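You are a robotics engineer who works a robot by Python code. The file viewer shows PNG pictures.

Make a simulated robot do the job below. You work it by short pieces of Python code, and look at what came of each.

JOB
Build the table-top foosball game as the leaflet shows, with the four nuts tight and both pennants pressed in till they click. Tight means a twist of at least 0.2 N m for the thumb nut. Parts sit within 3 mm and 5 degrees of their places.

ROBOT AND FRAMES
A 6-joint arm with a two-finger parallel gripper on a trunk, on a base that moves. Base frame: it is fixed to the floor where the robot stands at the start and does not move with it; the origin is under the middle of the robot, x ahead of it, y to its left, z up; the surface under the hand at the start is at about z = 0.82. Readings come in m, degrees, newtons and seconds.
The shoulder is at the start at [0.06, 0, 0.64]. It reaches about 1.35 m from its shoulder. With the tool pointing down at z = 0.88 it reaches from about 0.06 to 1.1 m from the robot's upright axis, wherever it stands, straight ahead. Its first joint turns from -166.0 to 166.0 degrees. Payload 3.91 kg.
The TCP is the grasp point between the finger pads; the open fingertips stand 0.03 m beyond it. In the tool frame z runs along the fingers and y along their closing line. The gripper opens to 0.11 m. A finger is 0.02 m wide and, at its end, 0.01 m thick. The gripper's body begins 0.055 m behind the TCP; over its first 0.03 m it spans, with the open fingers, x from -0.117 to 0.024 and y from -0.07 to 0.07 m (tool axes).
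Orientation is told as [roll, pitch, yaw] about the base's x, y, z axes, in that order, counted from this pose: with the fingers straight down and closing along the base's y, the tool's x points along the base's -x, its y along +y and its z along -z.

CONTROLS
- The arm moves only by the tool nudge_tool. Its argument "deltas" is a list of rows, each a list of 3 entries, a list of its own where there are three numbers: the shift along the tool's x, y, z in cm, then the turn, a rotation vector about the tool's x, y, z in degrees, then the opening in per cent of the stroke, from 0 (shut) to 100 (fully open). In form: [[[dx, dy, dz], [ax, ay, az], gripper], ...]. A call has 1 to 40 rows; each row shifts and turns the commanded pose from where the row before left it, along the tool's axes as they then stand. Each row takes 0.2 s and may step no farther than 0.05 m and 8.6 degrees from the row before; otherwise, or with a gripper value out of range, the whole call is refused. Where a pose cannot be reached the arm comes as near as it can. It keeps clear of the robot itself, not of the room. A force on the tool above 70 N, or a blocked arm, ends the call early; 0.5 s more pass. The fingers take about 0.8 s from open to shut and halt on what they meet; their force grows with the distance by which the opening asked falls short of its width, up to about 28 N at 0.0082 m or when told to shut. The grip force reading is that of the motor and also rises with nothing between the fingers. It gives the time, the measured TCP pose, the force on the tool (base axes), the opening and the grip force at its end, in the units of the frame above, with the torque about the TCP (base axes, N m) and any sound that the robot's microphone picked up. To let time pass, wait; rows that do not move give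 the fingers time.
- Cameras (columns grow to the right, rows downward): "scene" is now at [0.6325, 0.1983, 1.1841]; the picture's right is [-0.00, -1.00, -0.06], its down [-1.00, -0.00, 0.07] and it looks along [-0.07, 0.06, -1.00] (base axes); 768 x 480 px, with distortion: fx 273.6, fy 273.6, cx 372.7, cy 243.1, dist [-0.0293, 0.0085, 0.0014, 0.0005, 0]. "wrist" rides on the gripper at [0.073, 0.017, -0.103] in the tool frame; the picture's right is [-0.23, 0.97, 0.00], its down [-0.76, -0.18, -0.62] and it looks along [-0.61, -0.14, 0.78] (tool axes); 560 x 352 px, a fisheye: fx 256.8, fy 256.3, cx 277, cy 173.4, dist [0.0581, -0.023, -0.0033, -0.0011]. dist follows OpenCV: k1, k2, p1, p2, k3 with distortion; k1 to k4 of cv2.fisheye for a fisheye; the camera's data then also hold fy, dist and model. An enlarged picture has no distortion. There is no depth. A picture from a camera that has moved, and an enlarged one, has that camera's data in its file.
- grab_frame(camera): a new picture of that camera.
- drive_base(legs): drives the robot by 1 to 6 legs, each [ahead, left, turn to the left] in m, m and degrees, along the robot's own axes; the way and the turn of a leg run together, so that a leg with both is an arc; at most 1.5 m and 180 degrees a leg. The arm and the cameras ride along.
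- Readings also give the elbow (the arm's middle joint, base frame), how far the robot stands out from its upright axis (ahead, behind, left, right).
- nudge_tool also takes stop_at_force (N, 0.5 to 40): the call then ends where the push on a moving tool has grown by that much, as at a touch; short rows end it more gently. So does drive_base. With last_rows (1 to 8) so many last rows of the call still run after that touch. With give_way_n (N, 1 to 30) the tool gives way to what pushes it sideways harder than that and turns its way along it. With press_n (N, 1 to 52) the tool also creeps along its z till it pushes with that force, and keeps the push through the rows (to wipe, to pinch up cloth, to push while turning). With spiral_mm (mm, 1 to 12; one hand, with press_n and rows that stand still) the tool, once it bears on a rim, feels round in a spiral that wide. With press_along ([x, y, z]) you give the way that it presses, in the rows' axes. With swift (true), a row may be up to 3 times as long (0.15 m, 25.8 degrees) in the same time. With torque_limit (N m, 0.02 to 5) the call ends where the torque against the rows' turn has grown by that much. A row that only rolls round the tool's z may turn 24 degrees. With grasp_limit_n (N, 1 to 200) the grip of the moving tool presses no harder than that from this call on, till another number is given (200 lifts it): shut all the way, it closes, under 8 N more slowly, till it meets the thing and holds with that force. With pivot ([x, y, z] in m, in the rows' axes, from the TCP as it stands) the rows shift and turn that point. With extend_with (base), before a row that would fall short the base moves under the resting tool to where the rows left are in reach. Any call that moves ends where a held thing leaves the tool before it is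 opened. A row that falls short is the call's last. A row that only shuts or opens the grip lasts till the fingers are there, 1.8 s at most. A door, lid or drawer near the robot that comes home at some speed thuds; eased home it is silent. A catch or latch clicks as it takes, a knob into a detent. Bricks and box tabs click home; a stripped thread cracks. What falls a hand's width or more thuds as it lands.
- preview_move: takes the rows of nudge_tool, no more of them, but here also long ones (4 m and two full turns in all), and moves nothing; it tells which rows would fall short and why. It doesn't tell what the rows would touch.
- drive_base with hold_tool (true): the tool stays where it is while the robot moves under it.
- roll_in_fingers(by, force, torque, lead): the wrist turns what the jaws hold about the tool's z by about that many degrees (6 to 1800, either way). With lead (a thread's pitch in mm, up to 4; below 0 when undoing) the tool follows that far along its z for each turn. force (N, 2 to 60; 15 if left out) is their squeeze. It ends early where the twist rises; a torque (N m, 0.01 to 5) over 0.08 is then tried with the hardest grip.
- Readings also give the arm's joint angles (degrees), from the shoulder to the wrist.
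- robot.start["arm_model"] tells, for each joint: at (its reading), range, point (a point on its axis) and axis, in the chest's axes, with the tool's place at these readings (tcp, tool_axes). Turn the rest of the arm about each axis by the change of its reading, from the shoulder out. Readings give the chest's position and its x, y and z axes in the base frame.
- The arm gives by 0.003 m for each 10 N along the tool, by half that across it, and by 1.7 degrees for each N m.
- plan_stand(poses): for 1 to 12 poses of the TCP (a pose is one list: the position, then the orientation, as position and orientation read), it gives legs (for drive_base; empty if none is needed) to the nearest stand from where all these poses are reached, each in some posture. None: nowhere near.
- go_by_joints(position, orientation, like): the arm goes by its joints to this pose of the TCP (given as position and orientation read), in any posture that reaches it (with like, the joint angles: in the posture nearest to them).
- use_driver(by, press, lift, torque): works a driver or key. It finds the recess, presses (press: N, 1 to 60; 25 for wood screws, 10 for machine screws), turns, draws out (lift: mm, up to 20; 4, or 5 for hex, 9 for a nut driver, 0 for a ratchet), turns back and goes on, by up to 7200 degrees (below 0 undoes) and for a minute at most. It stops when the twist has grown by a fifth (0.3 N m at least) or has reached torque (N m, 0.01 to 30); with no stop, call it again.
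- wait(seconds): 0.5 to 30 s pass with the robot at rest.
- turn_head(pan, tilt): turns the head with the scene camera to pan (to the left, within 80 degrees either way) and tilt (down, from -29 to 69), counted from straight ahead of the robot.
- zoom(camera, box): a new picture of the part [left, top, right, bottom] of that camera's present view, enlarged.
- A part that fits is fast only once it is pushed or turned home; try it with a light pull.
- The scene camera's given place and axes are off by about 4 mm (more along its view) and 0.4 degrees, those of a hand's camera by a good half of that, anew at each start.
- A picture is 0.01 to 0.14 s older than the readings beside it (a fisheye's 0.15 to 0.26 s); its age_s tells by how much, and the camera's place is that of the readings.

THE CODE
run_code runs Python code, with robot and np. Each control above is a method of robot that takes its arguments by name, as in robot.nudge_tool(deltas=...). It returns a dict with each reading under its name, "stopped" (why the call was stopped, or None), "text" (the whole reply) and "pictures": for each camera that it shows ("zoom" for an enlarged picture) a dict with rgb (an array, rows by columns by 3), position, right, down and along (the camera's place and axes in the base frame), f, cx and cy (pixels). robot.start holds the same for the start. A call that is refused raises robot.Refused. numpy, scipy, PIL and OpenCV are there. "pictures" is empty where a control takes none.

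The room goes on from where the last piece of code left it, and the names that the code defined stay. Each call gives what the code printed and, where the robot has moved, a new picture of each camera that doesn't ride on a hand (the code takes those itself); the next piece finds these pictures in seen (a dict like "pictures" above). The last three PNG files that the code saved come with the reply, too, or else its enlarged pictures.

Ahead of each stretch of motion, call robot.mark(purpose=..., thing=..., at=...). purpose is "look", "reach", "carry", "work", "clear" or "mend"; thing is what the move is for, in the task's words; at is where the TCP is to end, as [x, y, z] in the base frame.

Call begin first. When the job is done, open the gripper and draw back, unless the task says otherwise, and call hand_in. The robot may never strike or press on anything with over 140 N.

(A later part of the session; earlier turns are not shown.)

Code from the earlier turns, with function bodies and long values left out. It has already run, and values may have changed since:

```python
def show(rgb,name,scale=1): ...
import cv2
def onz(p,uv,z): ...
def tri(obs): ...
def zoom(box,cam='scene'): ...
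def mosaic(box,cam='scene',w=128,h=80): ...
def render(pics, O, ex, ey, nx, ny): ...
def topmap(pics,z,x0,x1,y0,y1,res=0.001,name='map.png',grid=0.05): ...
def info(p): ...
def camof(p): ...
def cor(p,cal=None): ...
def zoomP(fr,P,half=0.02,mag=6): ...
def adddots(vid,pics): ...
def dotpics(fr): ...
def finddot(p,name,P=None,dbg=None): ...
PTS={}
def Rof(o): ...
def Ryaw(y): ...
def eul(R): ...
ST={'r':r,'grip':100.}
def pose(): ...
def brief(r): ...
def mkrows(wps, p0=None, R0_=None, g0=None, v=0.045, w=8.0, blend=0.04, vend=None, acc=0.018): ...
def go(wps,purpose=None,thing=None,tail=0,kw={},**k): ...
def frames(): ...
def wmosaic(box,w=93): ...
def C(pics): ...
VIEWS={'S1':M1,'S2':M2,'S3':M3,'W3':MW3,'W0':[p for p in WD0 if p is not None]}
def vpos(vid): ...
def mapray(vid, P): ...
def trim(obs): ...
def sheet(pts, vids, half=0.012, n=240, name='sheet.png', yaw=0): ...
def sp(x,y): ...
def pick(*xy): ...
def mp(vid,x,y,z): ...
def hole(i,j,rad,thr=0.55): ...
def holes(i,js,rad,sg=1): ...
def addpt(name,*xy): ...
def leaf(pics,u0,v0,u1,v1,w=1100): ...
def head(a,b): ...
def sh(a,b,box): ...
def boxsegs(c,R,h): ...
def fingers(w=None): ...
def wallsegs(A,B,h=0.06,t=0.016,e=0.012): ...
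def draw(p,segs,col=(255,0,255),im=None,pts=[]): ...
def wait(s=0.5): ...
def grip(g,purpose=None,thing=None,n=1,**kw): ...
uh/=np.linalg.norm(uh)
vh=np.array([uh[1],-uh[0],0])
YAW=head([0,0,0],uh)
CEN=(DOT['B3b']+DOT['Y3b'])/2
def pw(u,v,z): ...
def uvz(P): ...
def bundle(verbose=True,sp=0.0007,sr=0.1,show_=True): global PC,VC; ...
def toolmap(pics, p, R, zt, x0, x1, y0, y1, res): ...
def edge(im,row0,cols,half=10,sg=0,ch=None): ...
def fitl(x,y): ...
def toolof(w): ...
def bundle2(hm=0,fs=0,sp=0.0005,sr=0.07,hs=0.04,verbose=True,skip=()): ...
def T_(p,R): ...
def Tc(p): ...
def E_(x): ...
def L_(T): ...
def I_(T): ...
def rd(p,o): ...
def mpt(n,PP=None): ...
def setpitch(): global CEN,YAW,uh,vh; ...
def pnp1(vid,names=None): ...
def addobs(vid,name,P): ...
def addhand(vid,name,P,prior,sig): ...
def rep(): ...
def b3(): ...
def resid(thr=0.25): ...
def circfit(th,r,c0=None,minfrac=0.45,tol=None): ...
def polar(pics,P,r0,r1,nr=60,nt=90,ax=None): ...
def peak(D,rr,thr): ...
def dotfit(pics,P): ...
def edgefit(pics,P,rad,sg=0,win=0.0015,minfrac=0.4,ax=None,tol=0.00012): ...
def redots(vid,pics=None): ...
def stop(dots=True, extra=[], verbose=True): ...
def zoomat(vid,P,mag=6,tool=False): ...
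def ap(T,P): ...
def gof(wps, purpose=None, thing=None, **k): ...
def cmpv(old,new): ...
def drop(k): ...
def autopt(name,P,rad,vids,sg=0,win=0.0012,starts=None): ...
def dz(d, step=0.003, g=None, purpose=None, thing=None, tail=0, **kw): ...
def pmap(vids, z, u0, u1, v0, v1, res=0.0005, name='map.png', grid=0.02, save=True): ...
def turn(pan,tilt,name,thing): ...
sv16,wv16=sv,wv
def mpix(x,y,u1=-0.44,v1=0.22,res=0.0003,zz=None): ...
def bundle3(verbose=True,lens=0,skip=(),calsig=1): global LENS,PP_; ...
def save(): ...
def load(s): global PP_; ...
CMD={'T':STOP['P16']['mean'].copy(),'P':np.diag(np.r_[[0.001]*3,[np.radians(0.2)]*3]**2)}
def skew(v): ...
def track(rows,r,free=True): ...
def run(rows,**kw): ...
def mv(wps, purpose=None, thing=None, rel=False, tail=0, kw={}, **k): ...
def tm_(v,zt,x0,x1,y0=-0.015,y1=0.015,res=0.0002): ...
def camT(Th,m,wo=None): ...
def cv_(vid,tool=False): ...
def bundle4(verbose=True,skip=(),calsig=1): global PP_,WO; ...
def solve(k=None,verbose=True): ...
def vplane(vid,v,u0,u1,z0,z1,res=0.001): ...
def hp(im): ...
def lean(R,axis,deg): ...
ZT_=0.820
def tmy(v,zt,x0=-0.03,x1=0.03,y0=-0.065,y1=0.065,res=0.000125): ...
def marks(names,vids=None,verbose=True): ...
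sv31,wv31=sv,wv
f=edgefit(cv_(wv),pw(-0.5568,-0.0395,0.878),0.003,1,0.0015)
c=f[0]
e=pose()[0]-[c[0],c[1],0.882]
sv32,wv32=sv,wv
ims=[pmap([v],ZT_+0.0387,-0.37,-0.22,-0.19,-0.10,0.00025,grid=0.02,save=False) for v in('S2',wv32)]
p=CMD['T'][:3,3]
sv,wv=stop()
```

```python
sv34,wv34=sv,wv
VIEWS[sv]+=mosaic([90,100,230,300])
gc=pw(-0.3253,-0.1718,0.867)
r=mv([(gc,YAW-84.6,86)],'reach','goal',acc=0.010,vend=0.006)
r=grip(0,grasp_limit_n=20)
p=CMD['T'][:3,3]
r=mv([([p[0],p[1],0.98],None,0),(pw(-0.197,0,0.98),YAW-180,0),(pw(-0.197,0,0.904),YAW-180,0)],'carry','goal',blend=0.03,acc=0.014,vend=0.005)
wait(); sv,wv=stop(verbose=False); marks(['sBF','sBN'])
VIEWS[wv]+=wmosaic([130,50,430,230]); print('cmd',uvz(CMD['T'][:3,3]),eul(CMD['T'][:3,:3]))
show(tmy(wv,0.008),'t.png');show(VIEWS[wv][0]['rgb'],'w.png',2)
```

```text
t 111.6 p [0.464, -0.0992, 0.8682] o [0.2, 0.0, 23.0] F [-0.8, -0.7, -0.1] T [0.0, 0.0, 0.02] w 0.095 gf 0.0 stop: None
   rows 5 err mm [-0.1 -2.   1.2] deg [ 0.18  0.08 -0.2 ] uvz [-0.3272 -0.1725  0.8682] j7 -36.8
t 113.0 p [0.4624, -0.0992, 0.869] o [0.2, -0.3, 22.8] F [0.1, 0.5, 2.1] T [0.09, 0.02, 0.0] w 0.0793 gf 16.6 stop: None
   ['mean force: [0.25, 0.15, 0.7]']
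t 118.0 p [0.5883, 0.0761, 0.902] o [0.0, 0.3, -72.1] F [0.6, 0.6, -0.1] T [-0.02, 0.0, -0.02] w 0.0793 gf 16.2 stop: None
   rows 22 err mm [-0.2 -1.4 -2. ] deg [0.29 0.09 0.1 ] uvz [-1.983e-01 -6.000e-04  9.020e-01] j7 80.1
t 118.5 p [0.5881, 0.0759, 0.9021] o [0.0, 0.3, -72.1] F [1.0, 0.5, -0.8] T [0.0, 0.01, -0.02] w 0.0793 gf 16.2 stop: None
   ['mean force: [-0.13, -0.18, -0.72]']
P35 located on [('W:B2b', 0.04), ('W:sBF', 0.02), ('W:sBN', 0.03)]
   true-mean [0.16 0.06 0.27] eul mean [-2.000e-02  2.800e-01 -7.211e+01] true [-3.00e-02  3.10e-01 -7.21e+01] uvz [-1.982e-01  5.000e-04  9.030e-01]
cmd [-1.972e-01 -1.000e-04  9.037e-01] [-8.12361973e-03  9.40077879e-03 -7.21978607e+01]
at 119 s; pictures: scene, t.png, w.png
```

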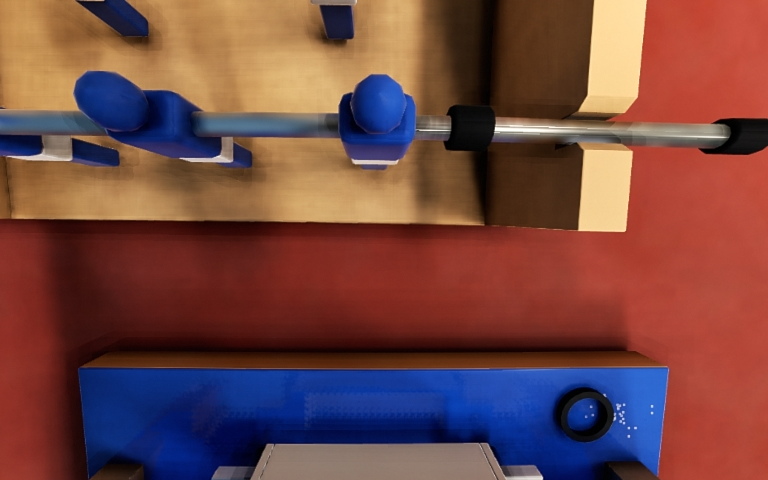

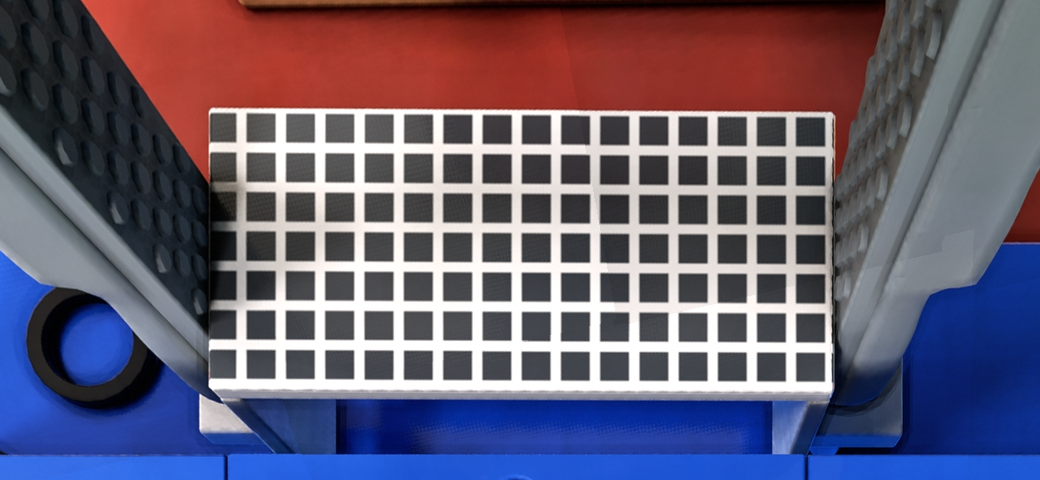

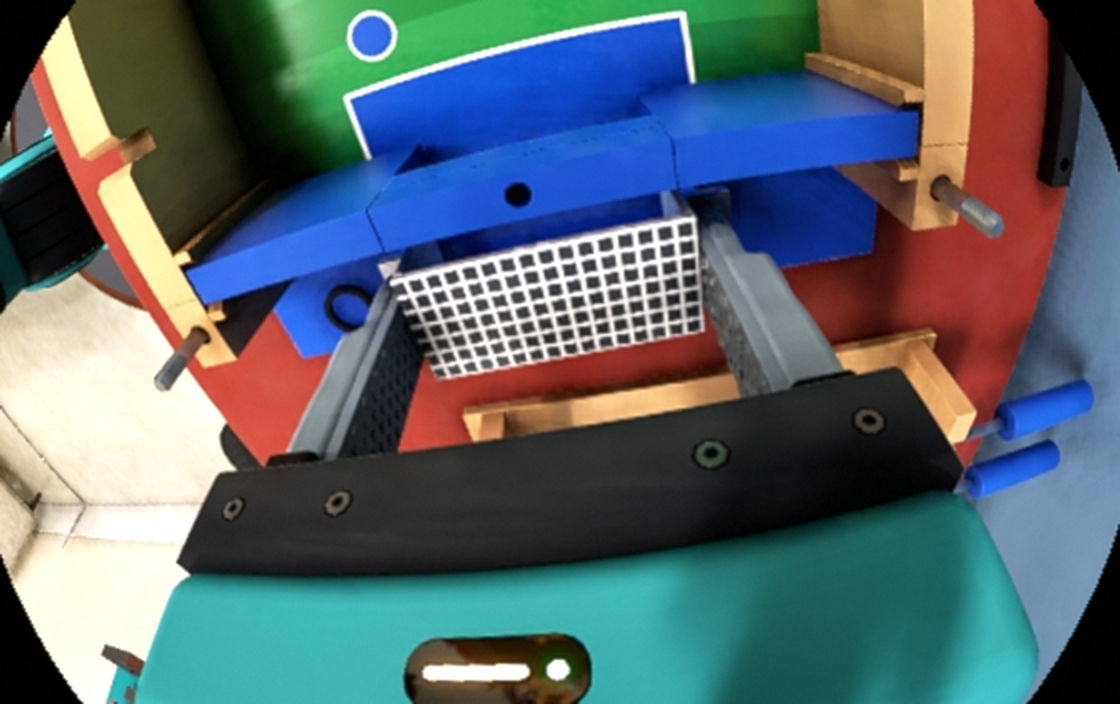

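```python
sv35,wv35=sv,wv
VIEWS[sv]+=mosaic([0,0,768,240])+mosaic([520,360,660,480])
zoomat(wv,pw(-0.165,0,0.8963)); f=edgefit(cv_(wv),pw(-0.165,0,0.8963),0.003,1,0.0015); print(uvz(f[0]),f[1:]); PTS['bH']=f[0]
r=mv([(pw(-0.196,-0.0002,0.9025),YAW-180,0),(pw(-0.196,-0.0002,CEN[2]+0.0481-0.0005),YAW-180,0)],'carry','goal',blend=0.0005,v=0.003,acc=0.0012,tail=1,kw=dict(stop_at_force=6))
wait(); sv,wv=stop(verbose=False); marks(['sBF','sBN'])
show(VIEWS[wv][0]['rgb'],'w.png',2)
```

```text
[-1.649e-01  1.000e-04  8.963e-01] (np.float64(0.0029969002718936238), np.float64(0.9), np.float64(5.446226351365228e-05))
t 120.7 p [0.5866, 0.0769, 0.8863] o [0.1, -0.1, -72.1] F [0.7, 1.4, 0.9] T [0.01, -0.05, 0.02] w 0.0793 gf 16.2 stop: None
   rows 10 err mm [-1.4 -1.5  0.4] deg [-0.06 -0.13  0.1 ] uvz [-0.197  -0.002   0.8863] j7 80.6
t 121.2 p [0.5866, 0.0769, 0.8863] o [0.1, -0.1, -72.1] F [2.4, 0.0, 0.2] T [0.02, -0.12, -0.01] w 0.0793 gf 16.4 stop: None
   ['mean force: [1.99, 0.57, -0.13]']
P36 located on [('W:B2b', 0.02), ('W:sBF', 0.02), ('W:sBN', 0.03)]
   true-mean [ 0.24 -0.12  0.43] eul mean [  0.13  -0.17 -72.12] true [  0.1   -0.16 -72.1 ] uvz [-1.968e-01 -5.000e-04  8.867e-01]
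at 121 s; pictures: scene, w.png
```

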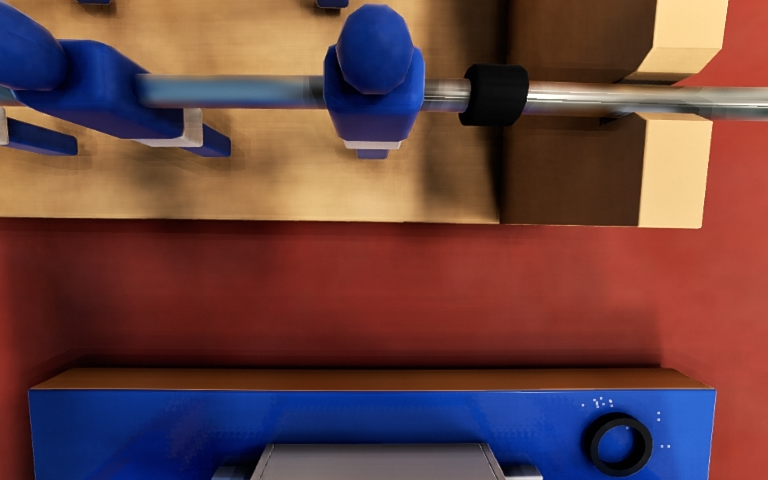

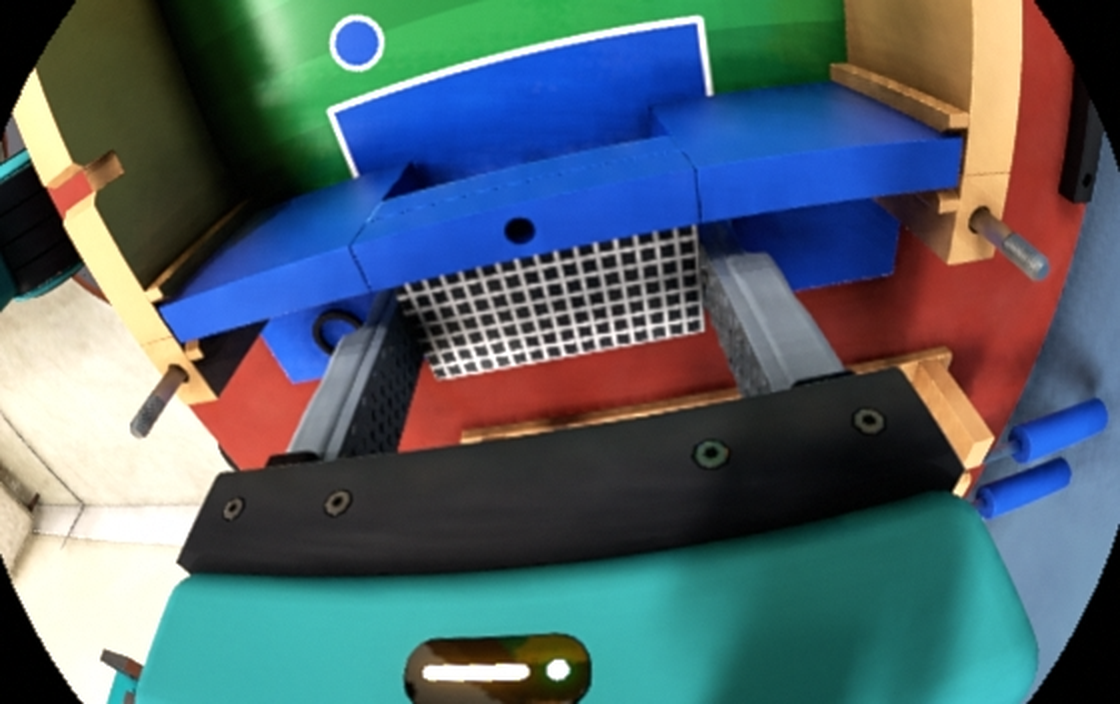

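```python
ims=[pmap([v],0.879,-0.50,-0.30,-0.04,0.15,0.00035,grid=0.02,save=False) for v in(sv16,wv31)]
ims2=[pmap([v],0.879,-0.50,-0.30,-0.04,0.15,0.00035,grid=0.02,save=False) for v in(sv31,sv32)]
show(np.vstack([np.hstack(ims),np.hstack(ims2)]),'m1.png')
# side elevation of rods
def uplane(vid,u,v0,v1,z0,z1,res=0.0002):
    return render(cv_(vid),pw(u,v1,z1),-vh*res,np.array([0,0,-res]),int((v1-v0)/res),int((z1-z0)/res))
show(np.vstack([uplane(sv32,-0.3245+0.006,-0.04,0.15,0.825,0.91),uplane('S3',-0.3245+0.006,-0.04,0.15,0.825,0.91)]),'m2.png')
```

```text
at 121 s; pictures: m1.png, m2.png
```

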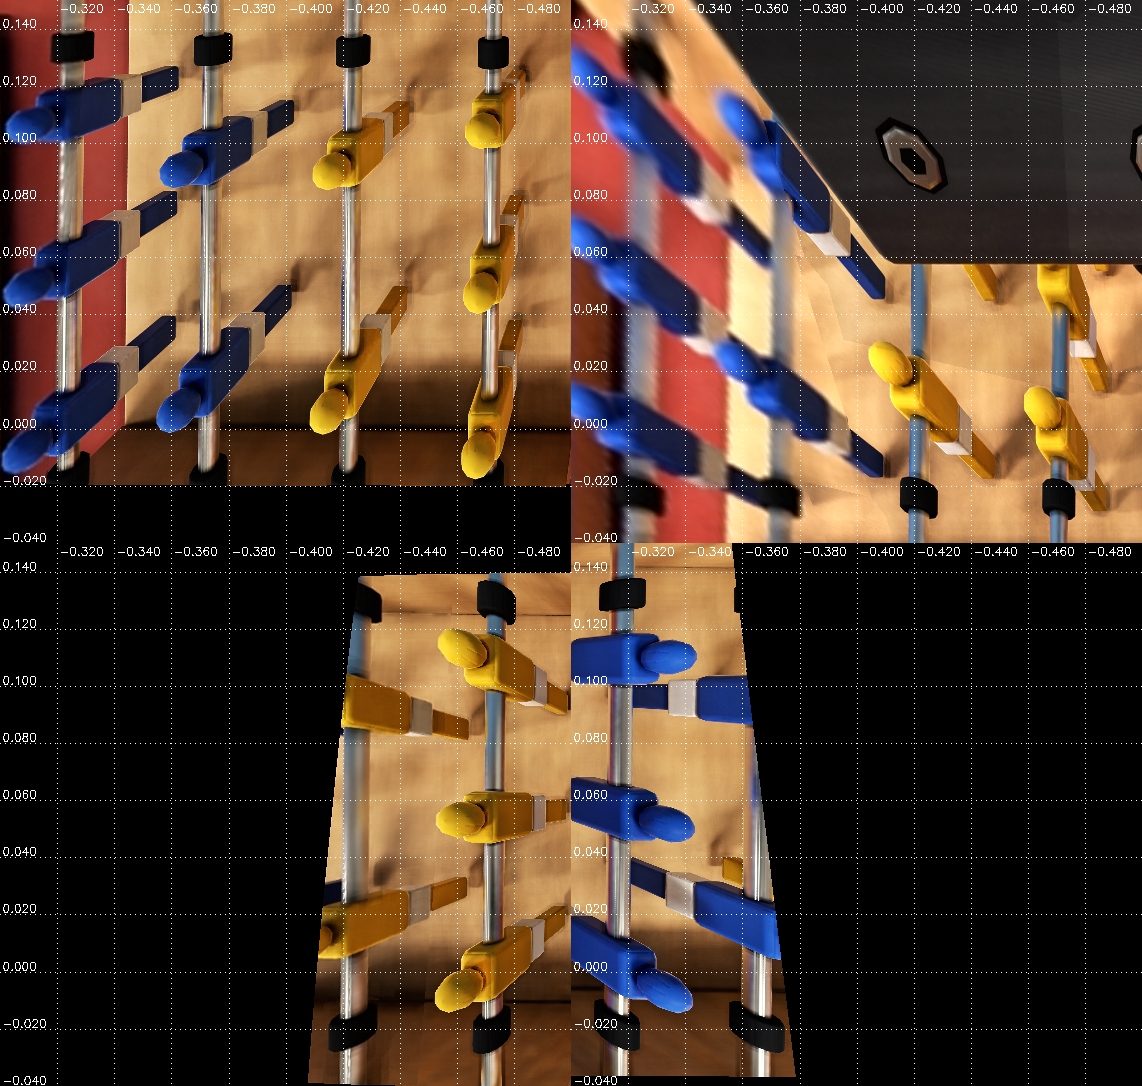

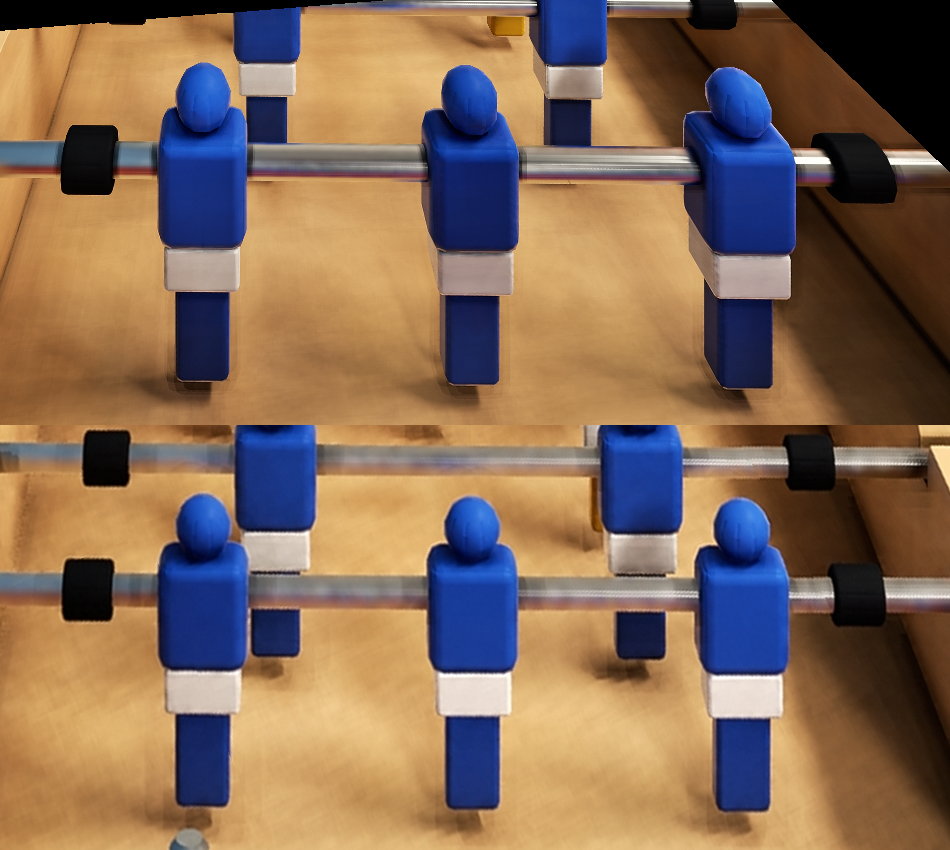

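```python
r=grip(84,'clear','goal',grasp_limit_n=200)
p=CMD['T'][:3,3]
r=mv([([p[0],p[1],0.975],None,84),(pw(-0.4715,0.0545,0.975),YAW-90.6,28),(pw(-0.4715,0.0545,0.935),YAW-90.6,28)],'reach','yellow rod',blend=0.025,acc=0.014,vend=0.006)
wait(); sv,wv=stop()
def rodview(sv,wv,z,uc,vc,name='m1.png'):
    VIEWS[wv]+=wmosaic([200,0,340,230]); VIEWS[sv]+=mosaic([300,0,470,480])
    ims=[np.ascontiguousarray(pmap([v],z,uc-0.02,uc+0.02,vc-0.10,vc+0.18,0.00022,grid=0.01,save=False).transpose(1,0,2)) for v in(sv,wv)]
    show(np.vstack(ims),name)
rodview(sv,wv,0.8758,-0.4715,0.0545); print('cmd',uvz(CMD['T'][:3,3]))
show(VIEWS[wv][0]['rgb'],'w.png',2)
```

```text
t 121.8 p [0.5865, 0.0767, 0.8862] o [0.1, -0.1, -72.1] F [-0.6, -0.7, 0.3] T [-0.01, 0.01, -0.01] w 0.0926 gf 0.1 stop: None
   ['mean force: [0.75, -0.14, -0.04]']
t 126.8 p [0.7254, -0.1684, 0.9348] o [0.0, -0.1, 17.2] F [0.7, 0.0, -0.6] T [0.0, 0.01, 0.0] w 0.0313 gf 0.1 stop: None
   rows 19 err mm [ 1.1 -1.2 -0.2] deg [ 0.03 -0.1   0.  ] uvz [-0.473   0.0552  0.9348] j7 -31.3
t 127.3 p [0.7254, -0.1684, 0.9349] o [0.0, -0.1, 17.1] F [0.2, 0.2, 0.4] T [0.03, -0.01, 0.02] w 0.0313 gf 0.2 stop: None
   ['mean force: [-0.25, 0.12, 0.17]']
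   true-mean [0. 0. 0.] eul mean [-0.1  -0.1  17.13] true [-0.1  -0.1  17.13] uvz [-0.4727  0.0556  0.9353]
cmd [-0.4718  0.0546  0.935 ]
at 127 s; pictures: scene, m1.png, w.png
```

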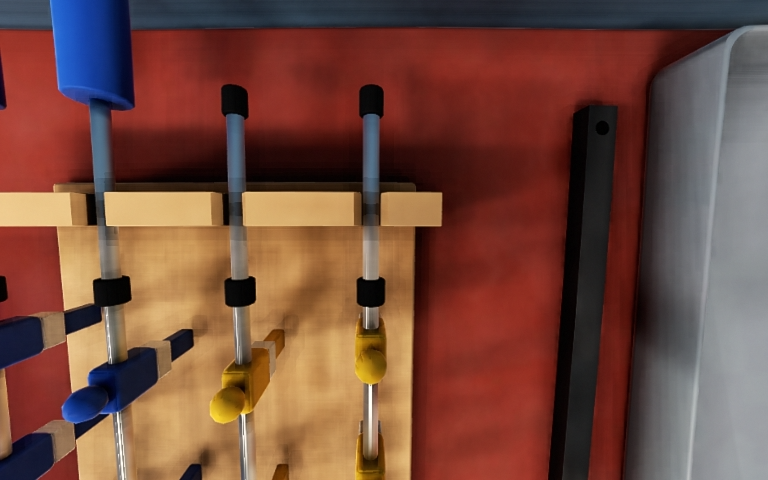

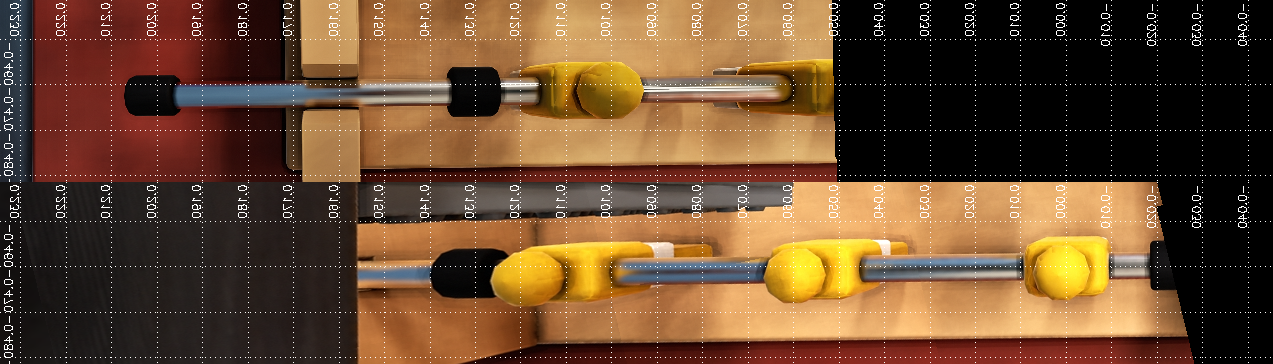

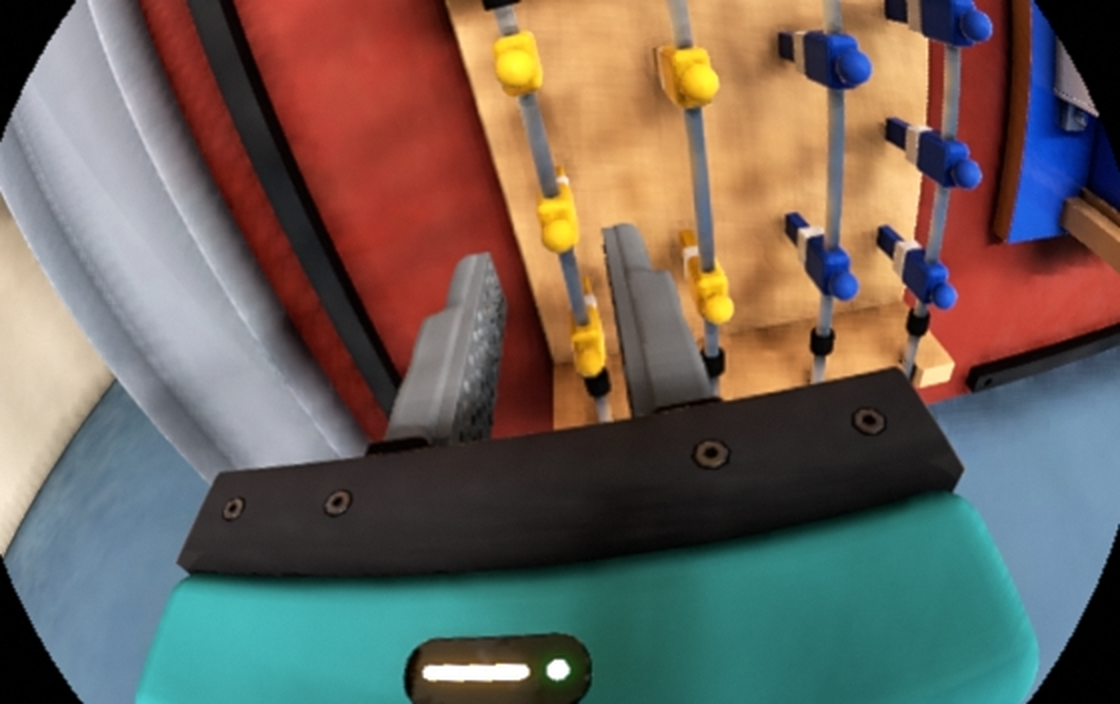

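```python
sv37,wv37=sv,wv
VIEWS[sv]+=mosaic([40,60,300,480])+mosaic([520,60,768,480]); VIEWS[wv]+=wmosaic([320,0,500,220])+wmosaic([80,0,220,220])
r=mv([(pw(-0.4709,0.0537,0.890),YAW-90.65,26)],'reach','yellow rod',acc=0.010,vend=0.006)
r=grip(0)
p=CMD['T'][:3,3]
r=mv([([p[0],p[1],0.995],None,0),(pw(-0.04,0,0.995),YAW-90,0),(pw(-0.04,0,0.922),YAW-90,0)],'carry','yellow rod',blend=0.03,acc=0.013,vend=0.006)
wait(); sv,wv=stop(); print('cmd',uvz(CMD['T'][:3,3]))
VIEWS[wv]+=wmosaic([200,0,340,230]); VIEWS[sv]+=mosaic([300,0,470,480])
show(np.vstack([tm_(sv,0.0142,-0.165,0.085,-0.015,0.015),tm_(wv,0.0142,-0.165,0.085,-0.015,0.015)]),'t.png')
show(VIEWS[wv][0]['rgb'],'w.png',2)
```

```text
t 129.0 p [0.7231, -0.1663, 0.8916] o [0.1, 0.0, 17.2] F [-0.6, -0.1, 0.0] T [-0.04, -0.01, 0.0] w 0.0289 gf 0.1 stop: None
   rows 5 err mm [-0.2  0.6  1.6] deg [0.1  0.03 0.05] uvz [-0.4703  0.0537  0.8916] j7 -31.3
t 129.6 p [0.7229, -0.1664, 0.8914] o [0.1, 0.1, 17.1] F [1.5, -0.4, 0.3] T [-0.05, 0.07, 0.0] w 0.0112 gf 28.0 stop: None
   ['mean force: [0.41, -0.2, 0.11]']
t 134.5 p [0.5409, 0.2271, 0.9213] o [0.2, 0.0, 17.6] F [0.4, -0.4, -1.2] T [0.0, 0.0, 0.0] w 0.0112 gf 28.1 stop: None
   rows 19 err mm [ 0.4  0.1 -0.7] deg [ 0.19  0.06 -0.2 ] uvz [-4.000e-02  4.000e-04  9.213e-01] j7 7.6
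t 135.0 p [0.541, 0.2247, 0.9231] o [0.2, 0.0, 17.6] F [-1.1, -0.4, -0.5] T [-0.02, -0.05, -0.03] w 0.0112 gf 27.8 stop: None
   ['mean force: [-0.42, -0.04, -0.84]']
P38 located on [('S:Y2a', 0.09), ('S:B3a', 0.15), ('S:B3b', 0.05), ('S:B2a', 0.08), ('W:Y2a', 0.1), ('W:Y2b', 0.13), ('W:B3a', 0.07), ('W:B3b', 0.03), ('W:B3c', 0.16), ('W:B2a', 0.06), ('W:B2b', 0.09)]
   true-mean [-0.34  0.15 -0.12] eul mean [ 0.14  0.05 17.6 ] true [ 0.14  0.06 17.61] uvz [-4.090e-02  1.000e-04  9.218e-01]
cmd [-4.000e-02  1.000e-04  9.219e-01]
at 135 s; pictures: scene, t.png, w.png
```

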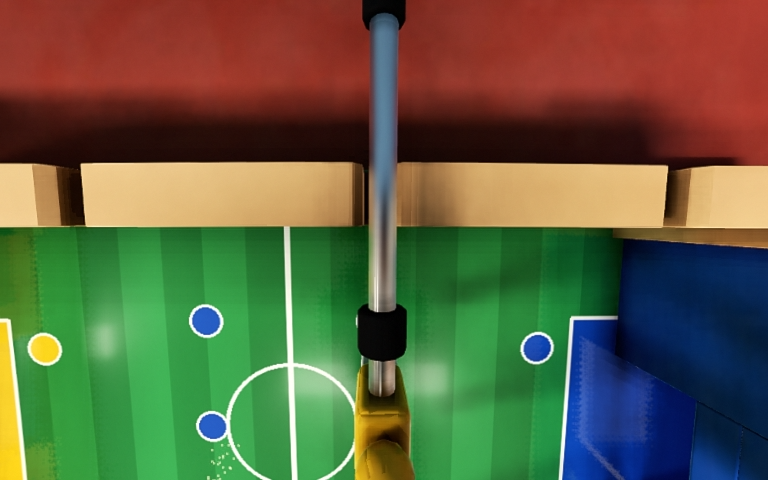

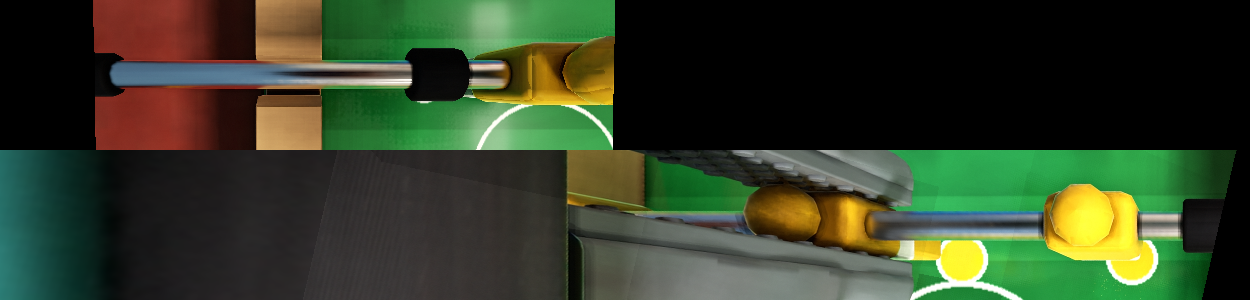

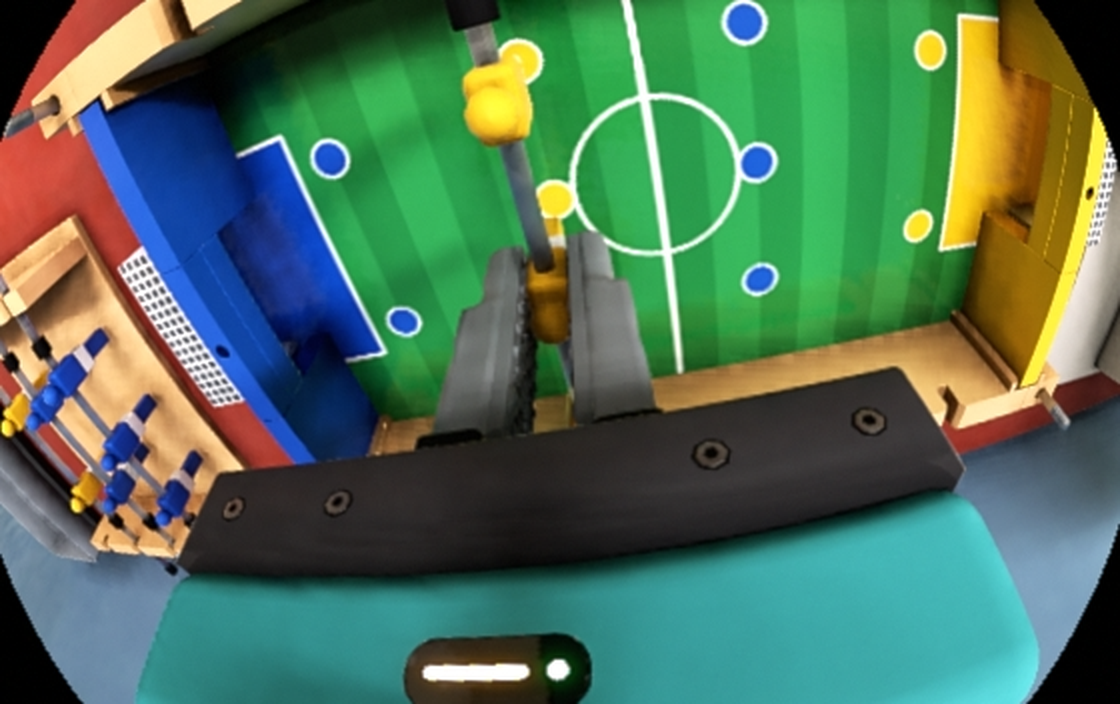

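```python
r=mv([(pw(-0.04,-0.0008,0.918),YAW-90,0),(pw(-0.04,-0.0008,0.898),YAW-90,0)],'carry','yellow rod',blend=0.001,v=0.004,acc=0.002,tail=1,kw=dict(stop_at_force=4))
wait(); sv,wv=stop()
show(VIEWS[wv][0]['rgb'],'w.png',2)
```

```text
t 137.5 p [0.5399, 0.2269, 0.8993] o [0.2, 0.0, 17.6] F [-0.6, 0.9, 0.5] T [0.03, -0.15, -0.02] w 0.0112 gf 27.8 stop: stopped in row 9: the force on the tool changed by as much as was asked; the commanded pose now lies on the row's line, as far along as the tool got
   ["stopped in row 9: the force on the tool changed by as much as was asked; the commanded pose now lies on the row's line, as far along as the tool got"]
   rows 9 err mm [0.2 0.2 1.3] deg [ 0.19  0.06 -0.2 ] uvz [-3.990e-02 -6.000e-04  8.993e-01] j7 7.6
t 138.0 p [0.5399, 0.2269, 0.8993] o [0.2, 0.0, 17.6] F [-0.2, 0.3, 0.9] T [0.01, -0.05, 0.03] w 0.0112 gf 27.9 stop: None
   ['mean force: [0.03, 0.23, 0.89]']
P39 located on [('S:B3a', 0.21), ('S:B2a', 0.04), ('W:Y2a', 0.07), ('W:Y2b', 0.1), ('W:B3a', 0.09), ('W:B3b', 0.03), ('W:B3c', 0.13), ('W:B2a', 0.03), ('W:B2b', 0.07)]
   true-mean [-0.33 -0.42  0.63] eul mean [ 0.15  0.02 17.62] true [ 0.13  0.05 17.61] uvz [-3.990e-02 -1.000e-04  9.003e-01]
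at 138 s; pictures: scene, w.png
```

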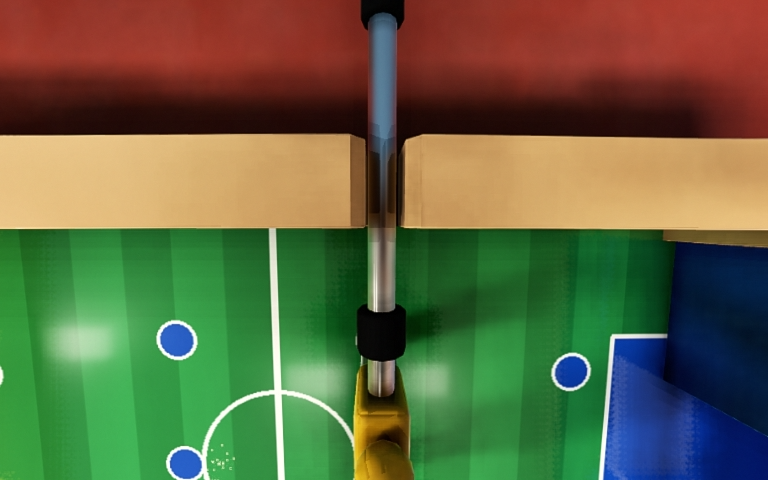

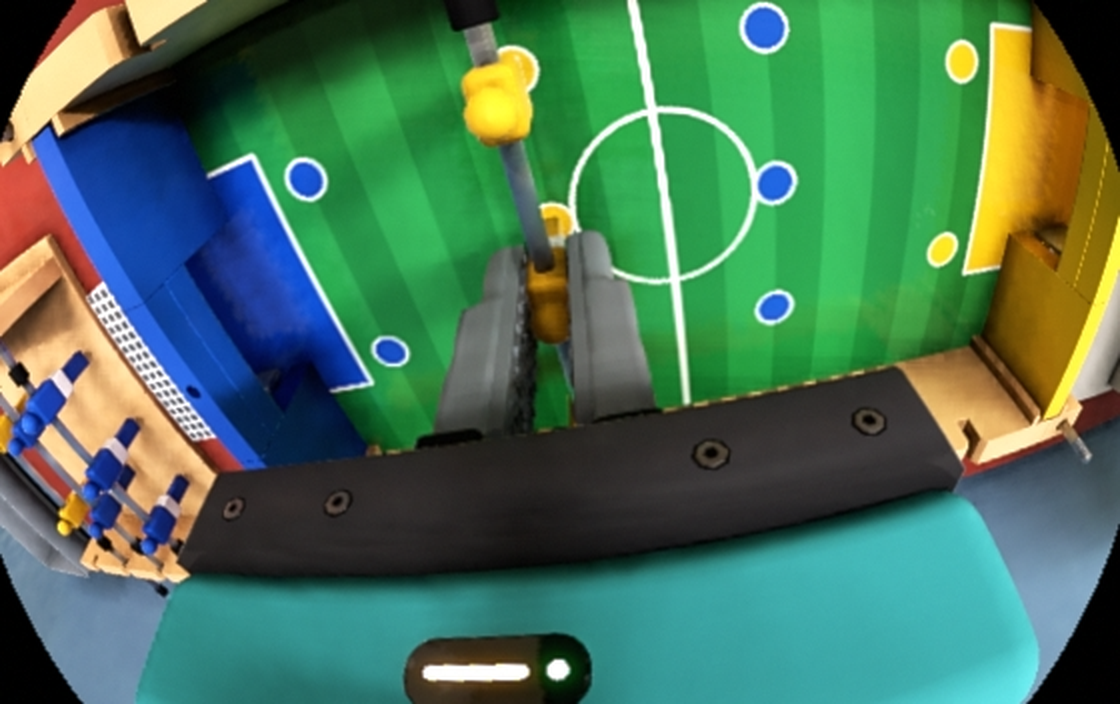

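```python
r=grip(24,'clear','yellow rod')
p=CMD['T'][:3,3]
r=mv([([p[0],p[1],0.97],None,26),(pw(-0.4203,0.0143,0.97),YAW-90.65,26),(pw(-0.4203,0.0143,0.935),YAW-90.65,26)],'reach','yellow rod',blend=0.025,acc=0.014,vend=0.006)
wait(); sv,wv=stop()
def rodview(sv,wv,z,uc,vc,name='m1.png'):
    VIEWS[wv]+=wmosaic([200,0,340,230]); VIEWS[sv]+=mosaic([300,0,470,480]); ims=[]
    for v in(sv,wv):
        im=render(cv_(v),pw(uc+0.02,vc+0.17,z),-vh*0.0002,-uh*0.0002,1250,200).copy(); im[100,::6]=(255,0,255)
        for k in range(-8,18):
            i=850-k*50; im[::6,min(i,1249)]=255; cv2.putText(im,'%d'%(k*10),(i+2,12),0,0.38,(255,255,255),1)
        ims.append(im)
    show(np.vstack(ims),name)
rodview(sv,wv,0.8758,-0.4203,0.0143); print('cmd',uvz(CMD['T'][:3,3]))
show(VIEWS[wv][0]['rgb'],'w.png',2)
```

```text
t 138.5 p [0.5401, 0.226, 0.9] o [0.2, 0.1, 17.6] F [0.5, -0.6, 0.1] T [-0.01, 0.03, -0.04] w 0.0263 gf 0.0 stop: None
   ['mean force: [0.51, -0.17, 0.19]']
t 142.6 p [0.6695, -0.1338, 0.9336] o [0.1, 0.2, 17.1] F [-0.2, -0.2, -0.2] T [0.01, -0.01, 0.01] w 0.0283 gf 0.1 stop: None
   rows 16 err mm [-0.8 -3.1 -1.4] deg [ 0.04  0.22 -0.05] uvz [-0.423   0.0126  0.9336] j7 -29.5
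t 143.1 p [0.6707, -0.133, 0.9345] o [0.1, 0.2, 17.2] F [0.0, -0.3, -0.4] T [0.0, -0.01, 0.02] w 0.0283 gf 0.0 stop: None
   ['mean force: [0.1, 0.03, 0.05]']
   true-mean [0. 0. 0.] eul mean [ 0.12  0.16 17.16] true [ 0.12  0.16 17.16] uvz [-0.4225  0.0144  0.9345]
cmd [-0.4213  0.0136  0.9344]
at 143 s; pictures: scene, m1.png, w.png
```

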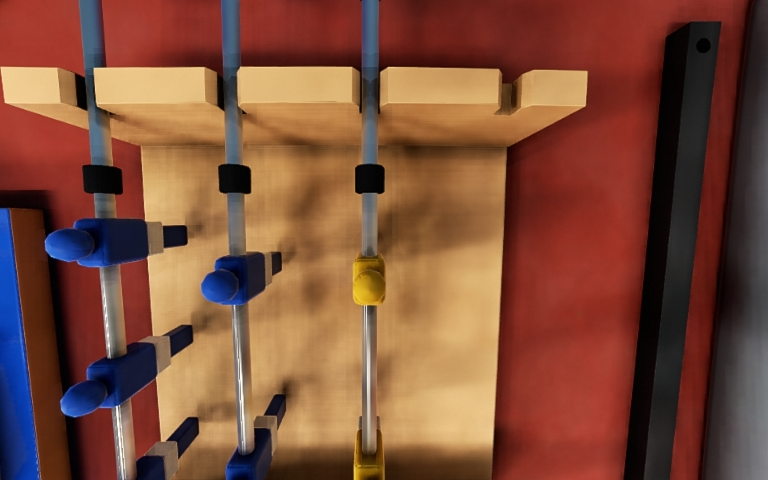

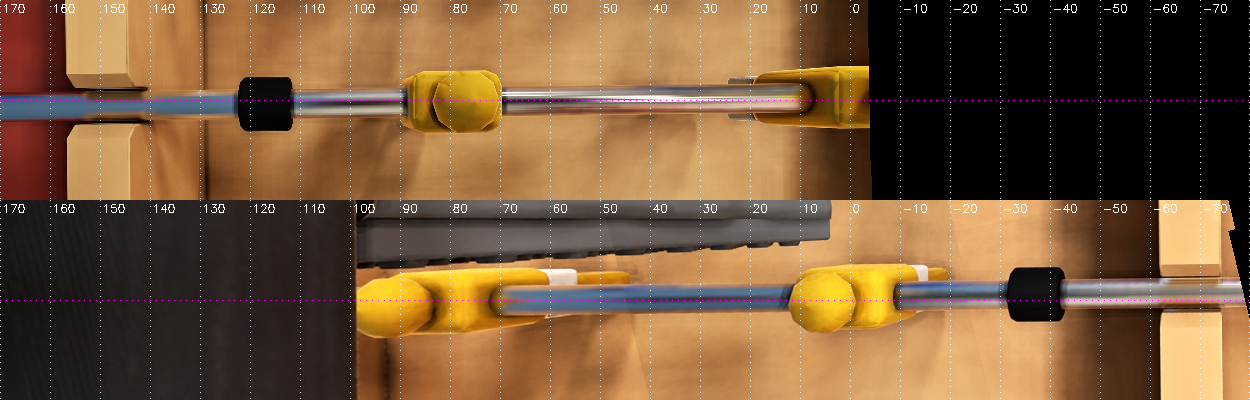

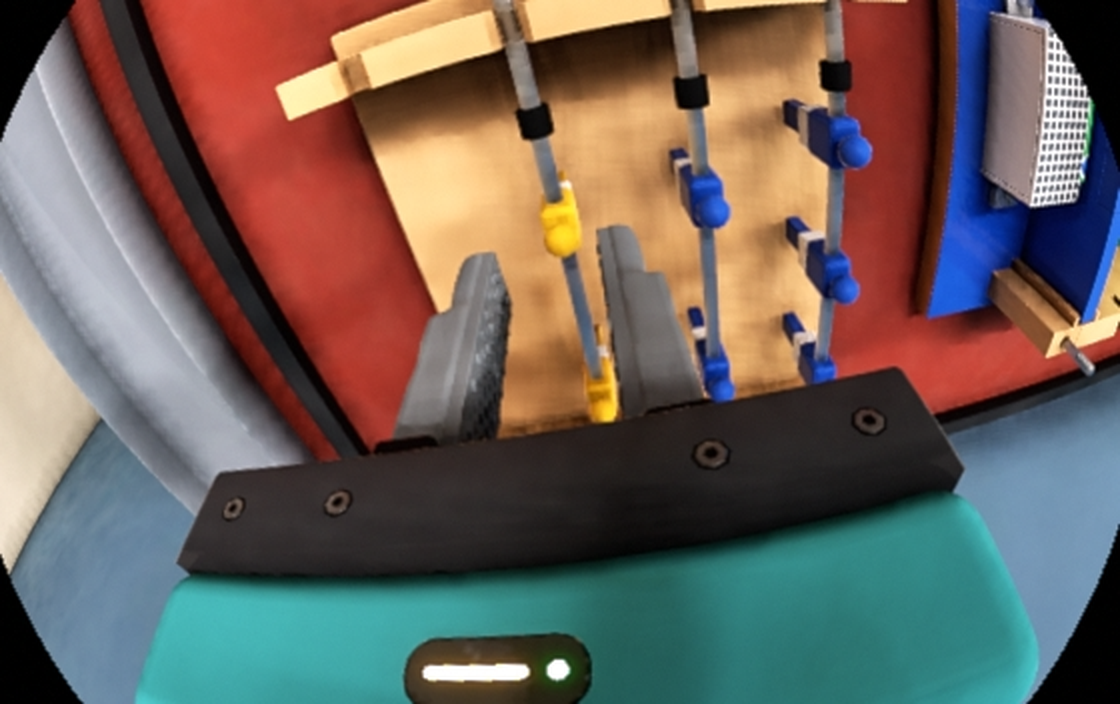

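```python
sv40,wv40=sv,wv
VIEWS[sv]+=mosaic([40,60,300,480]); VIEWS[wv]+=wmosaic([320,0,560,220])
def rodcarry(src,dst,thing):
    r=mv([(pw(src[0],src[1],0.890),YAW-90.65,25)],'reach',thing,acc=0.010,vend=0.006)
    r=grip(0); zg=pose()[0][2]
    p=CMD['T'][:3,3]
    r=mv([([p[0],p[1],0.995],None,0),(pw(dst[0],dst[1],0.995),YAW-90,0),(pw(dst[0],dst[1],0.922),YAW-90,0)],'carry',thing,blend=0.03,acc=0.013,vend=0.006)
    wait(); sv,wv=stop(); print('cmd',uvz(CMD['T'][:3,3]))
    rodview(sv,wv,ST['T'][2,3]-0.015,dst[0],dst[1]); show(VIEWS[wv][0]['rgb'],'w.png',2)
    return sv,wv
sv,wv=rodcarry((-0.4197,0.0143),(0.12,-0.04),'yellow rod')
```

```text
t 144.6 p [0.6699, -0.1287, 0.8903] o [0.1, 0.2, 17.2] F [0.3, 0.3, -0.4] T [0.02, 0.0, 0.0] w 0.0283 gf 0.0 stop: None
   rows 5 err mm [-0.2  1.5  0.3] deg [0.04 0.22 0.05] uvz [-0.4182  0.0145  0.8903] j7 -29.2
t 145.1 p [0.6697, -0.13, 0.8906] o [0.1, 0.2, 17.2] F [0.3, -0.2, 0.9] T [0.04, -0.09, 0.03] w 0.0115 gf 27.8 stop: None
   ['mean force: [-0.23, 0.45, 0.55]']
t 150.5 p [0.4542, 0.3675, 0.9223] o [0.1, 0.3, 17.7] F [-0.1, -0.8, -0.8] T [0.04, 0.0, 0.02] w 0.0115 gf 28.1 stop: None
   rows 21 err mm [0.7 0.4 0.3] deg [ 0.    0.32 -0.1 ] uvz [ 0.1202 -0.0392  0.9223] j7 25.3
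t 151.0 p [0.4542, 0.3675, 0.9223] o [0.0, 0.2, 17.7] F [0.2, -0.2, -1.0] T [-0.01, 0.04, -0.02] w 0.0115 gf 28.2 stop: None
   ['mean force: [-0.07, -0.13, -0.6]']
P41 located on [('S:B3a', 0.11), ('S:B3b', 0.03), ('S:B3c', 0.05), ('S:Y3a', 0.11), ('S:Y3c', 0.07), ('W:B3b', 0.02), ('W:B3c', 0.12), ('W:Y3a', 0.11), ('W:Y3c', 0.14)]
   true-mean [ 0.07  0.16 -0.05] eul mean [ 0.04  0.19 17.67] true [ 0.04  0.21 17.68] uvz [ 0.1203 -0.0388  0.9221]
cmd [ 0.12   -0.0397  0.9221]
at 151 s; pictures: scene, m1.png, w.png
```

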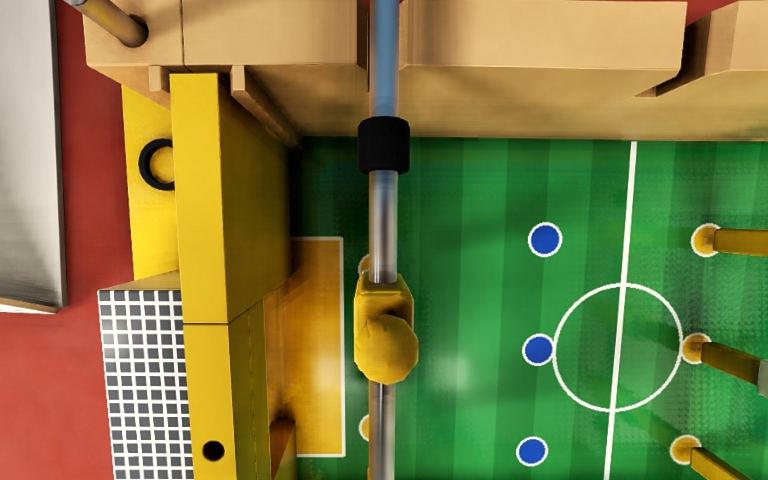

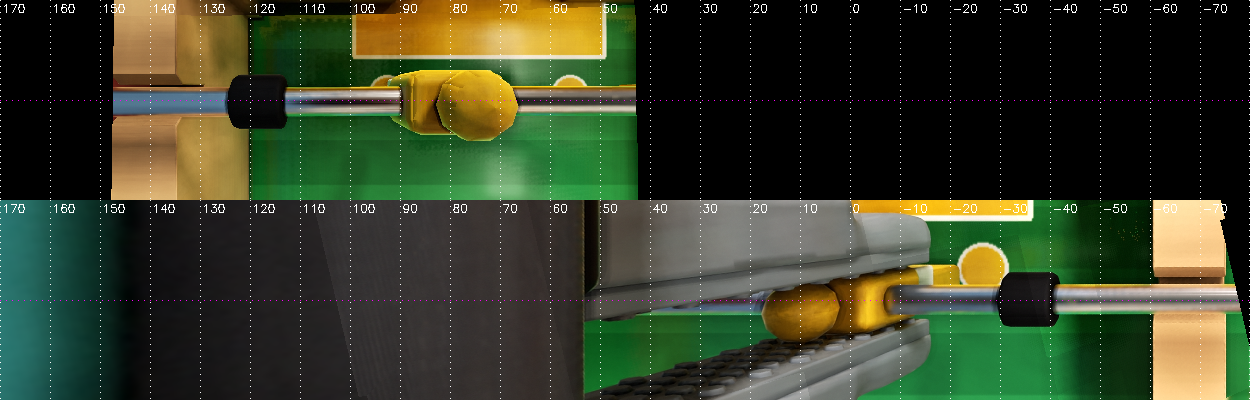

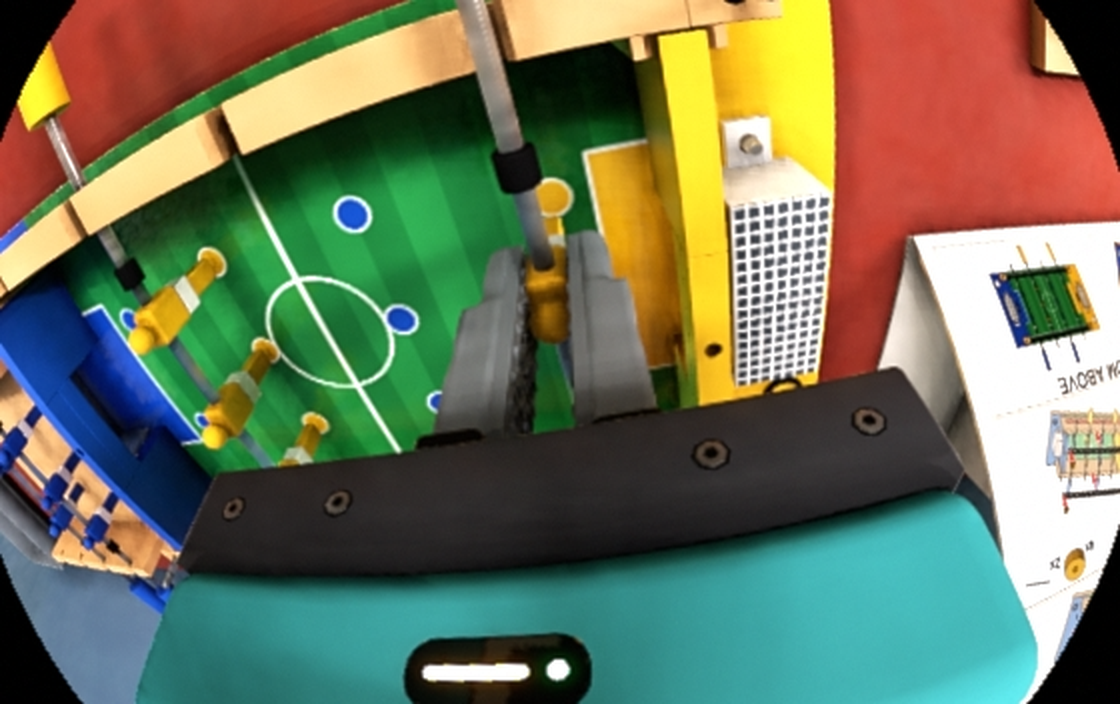

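```python
def rodseat(u,v,thing):
    r=mv([(pw(u,v,0.918),YAW-90,0),(pw(u,v,0.898),YAW-90,0)],'carry',thing,blend=0.001,v=0.004,acc=0.002,tail=1,kw=dict(stop_at_force=4))
    return abs(pose()[0][2]-0.8995)<0.003
def rodreach(u,v,prev,thing):
    r=grip(24,'clear',prev)
    p=CMD['T'][:3,3]
    r=mv([([p[0],p[1],0.97],None,26),(pw(u,v,0.97),YAW-90.65,26),(pw(u,v,0.935),YAW-90.65,26)],'reach',thing,blend=0.025,acc=0.014,vend=0.006)
    wait(); sv,wv=stop(); rodview(sv,wv,0.8758,u,v); print('cmd',uvz(CMD['T'][:3,3])); show(VIEWS[wv][0]['rgb'],'w.png',2)
    return sv,wv
if rodseat(0.12,-0.041,'yellow rod'):
    sv,wv=rodreach(-0.3207,0.0555,'yellow rod','blue rod')
```

```text
t 153.0 p [0.4538, 0.3674, 0.9002] o [0.1, -0.1, 17.6] F [1.0, 1.1, 1.3] T [0.07, -0.14, 0.04] w 0.0115 gf 27.6 stop: None
   rows 9 err mm [1.3 0.6 2.2] deg [ 0.13 -0.06 -0.2 ] uvz [ 0.1202 -0.0396  0.9002] j7 25.4
t 153.8 p [0.4538, 0.3678, 0.8997] o [0.0, 0.0, 17.6] F [0.0, -0.5, 0.2] T [0.0, 0.0, -0.02] w 0.0261 gf 0.1 stop: None
   ['mean force: [0.25, 0.04, 0.65]']
t 158.1 p [0.6794, -0.0245, 0.9363] o [0.2, -0.1, 17.1] F [-0.3, 0.4, -0.6] T [0.03, -0.01, -0.01] w 0.0287 gf 0.0 stop: None
   rows 17 err mm [ 0.3 -1.2  1.3] deg [ 0.22 -0.04 -0.05] uvz [-0.3219  0.0554  0.9363] j7 -19.5
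t 158.6 p [0.6773, -0.023, 0.9352] o [0.2, -0.1, 17.1] F [0.3, -0.7, 1.0] T [-0.03, 0.01, 0.0] w 0.0287 gf 0.0 stop: None
   ['mean force: [-0.01, -0.15, -0.01]']
P42 located on [('W:Y3a', 0.02), ('W:Y3b', 0.02)]
   true-mean [1.   0.19 0.08] eul mean [ 0.23 -0.05 17.1 ] true [ 0.23 -0.06 17.05] uvz [-0.3203  0.0562  0.9354]
cmd [-0.3209  0.0555  0.9352]
at 159 s; pictures: scene, m1.png, w.png
```

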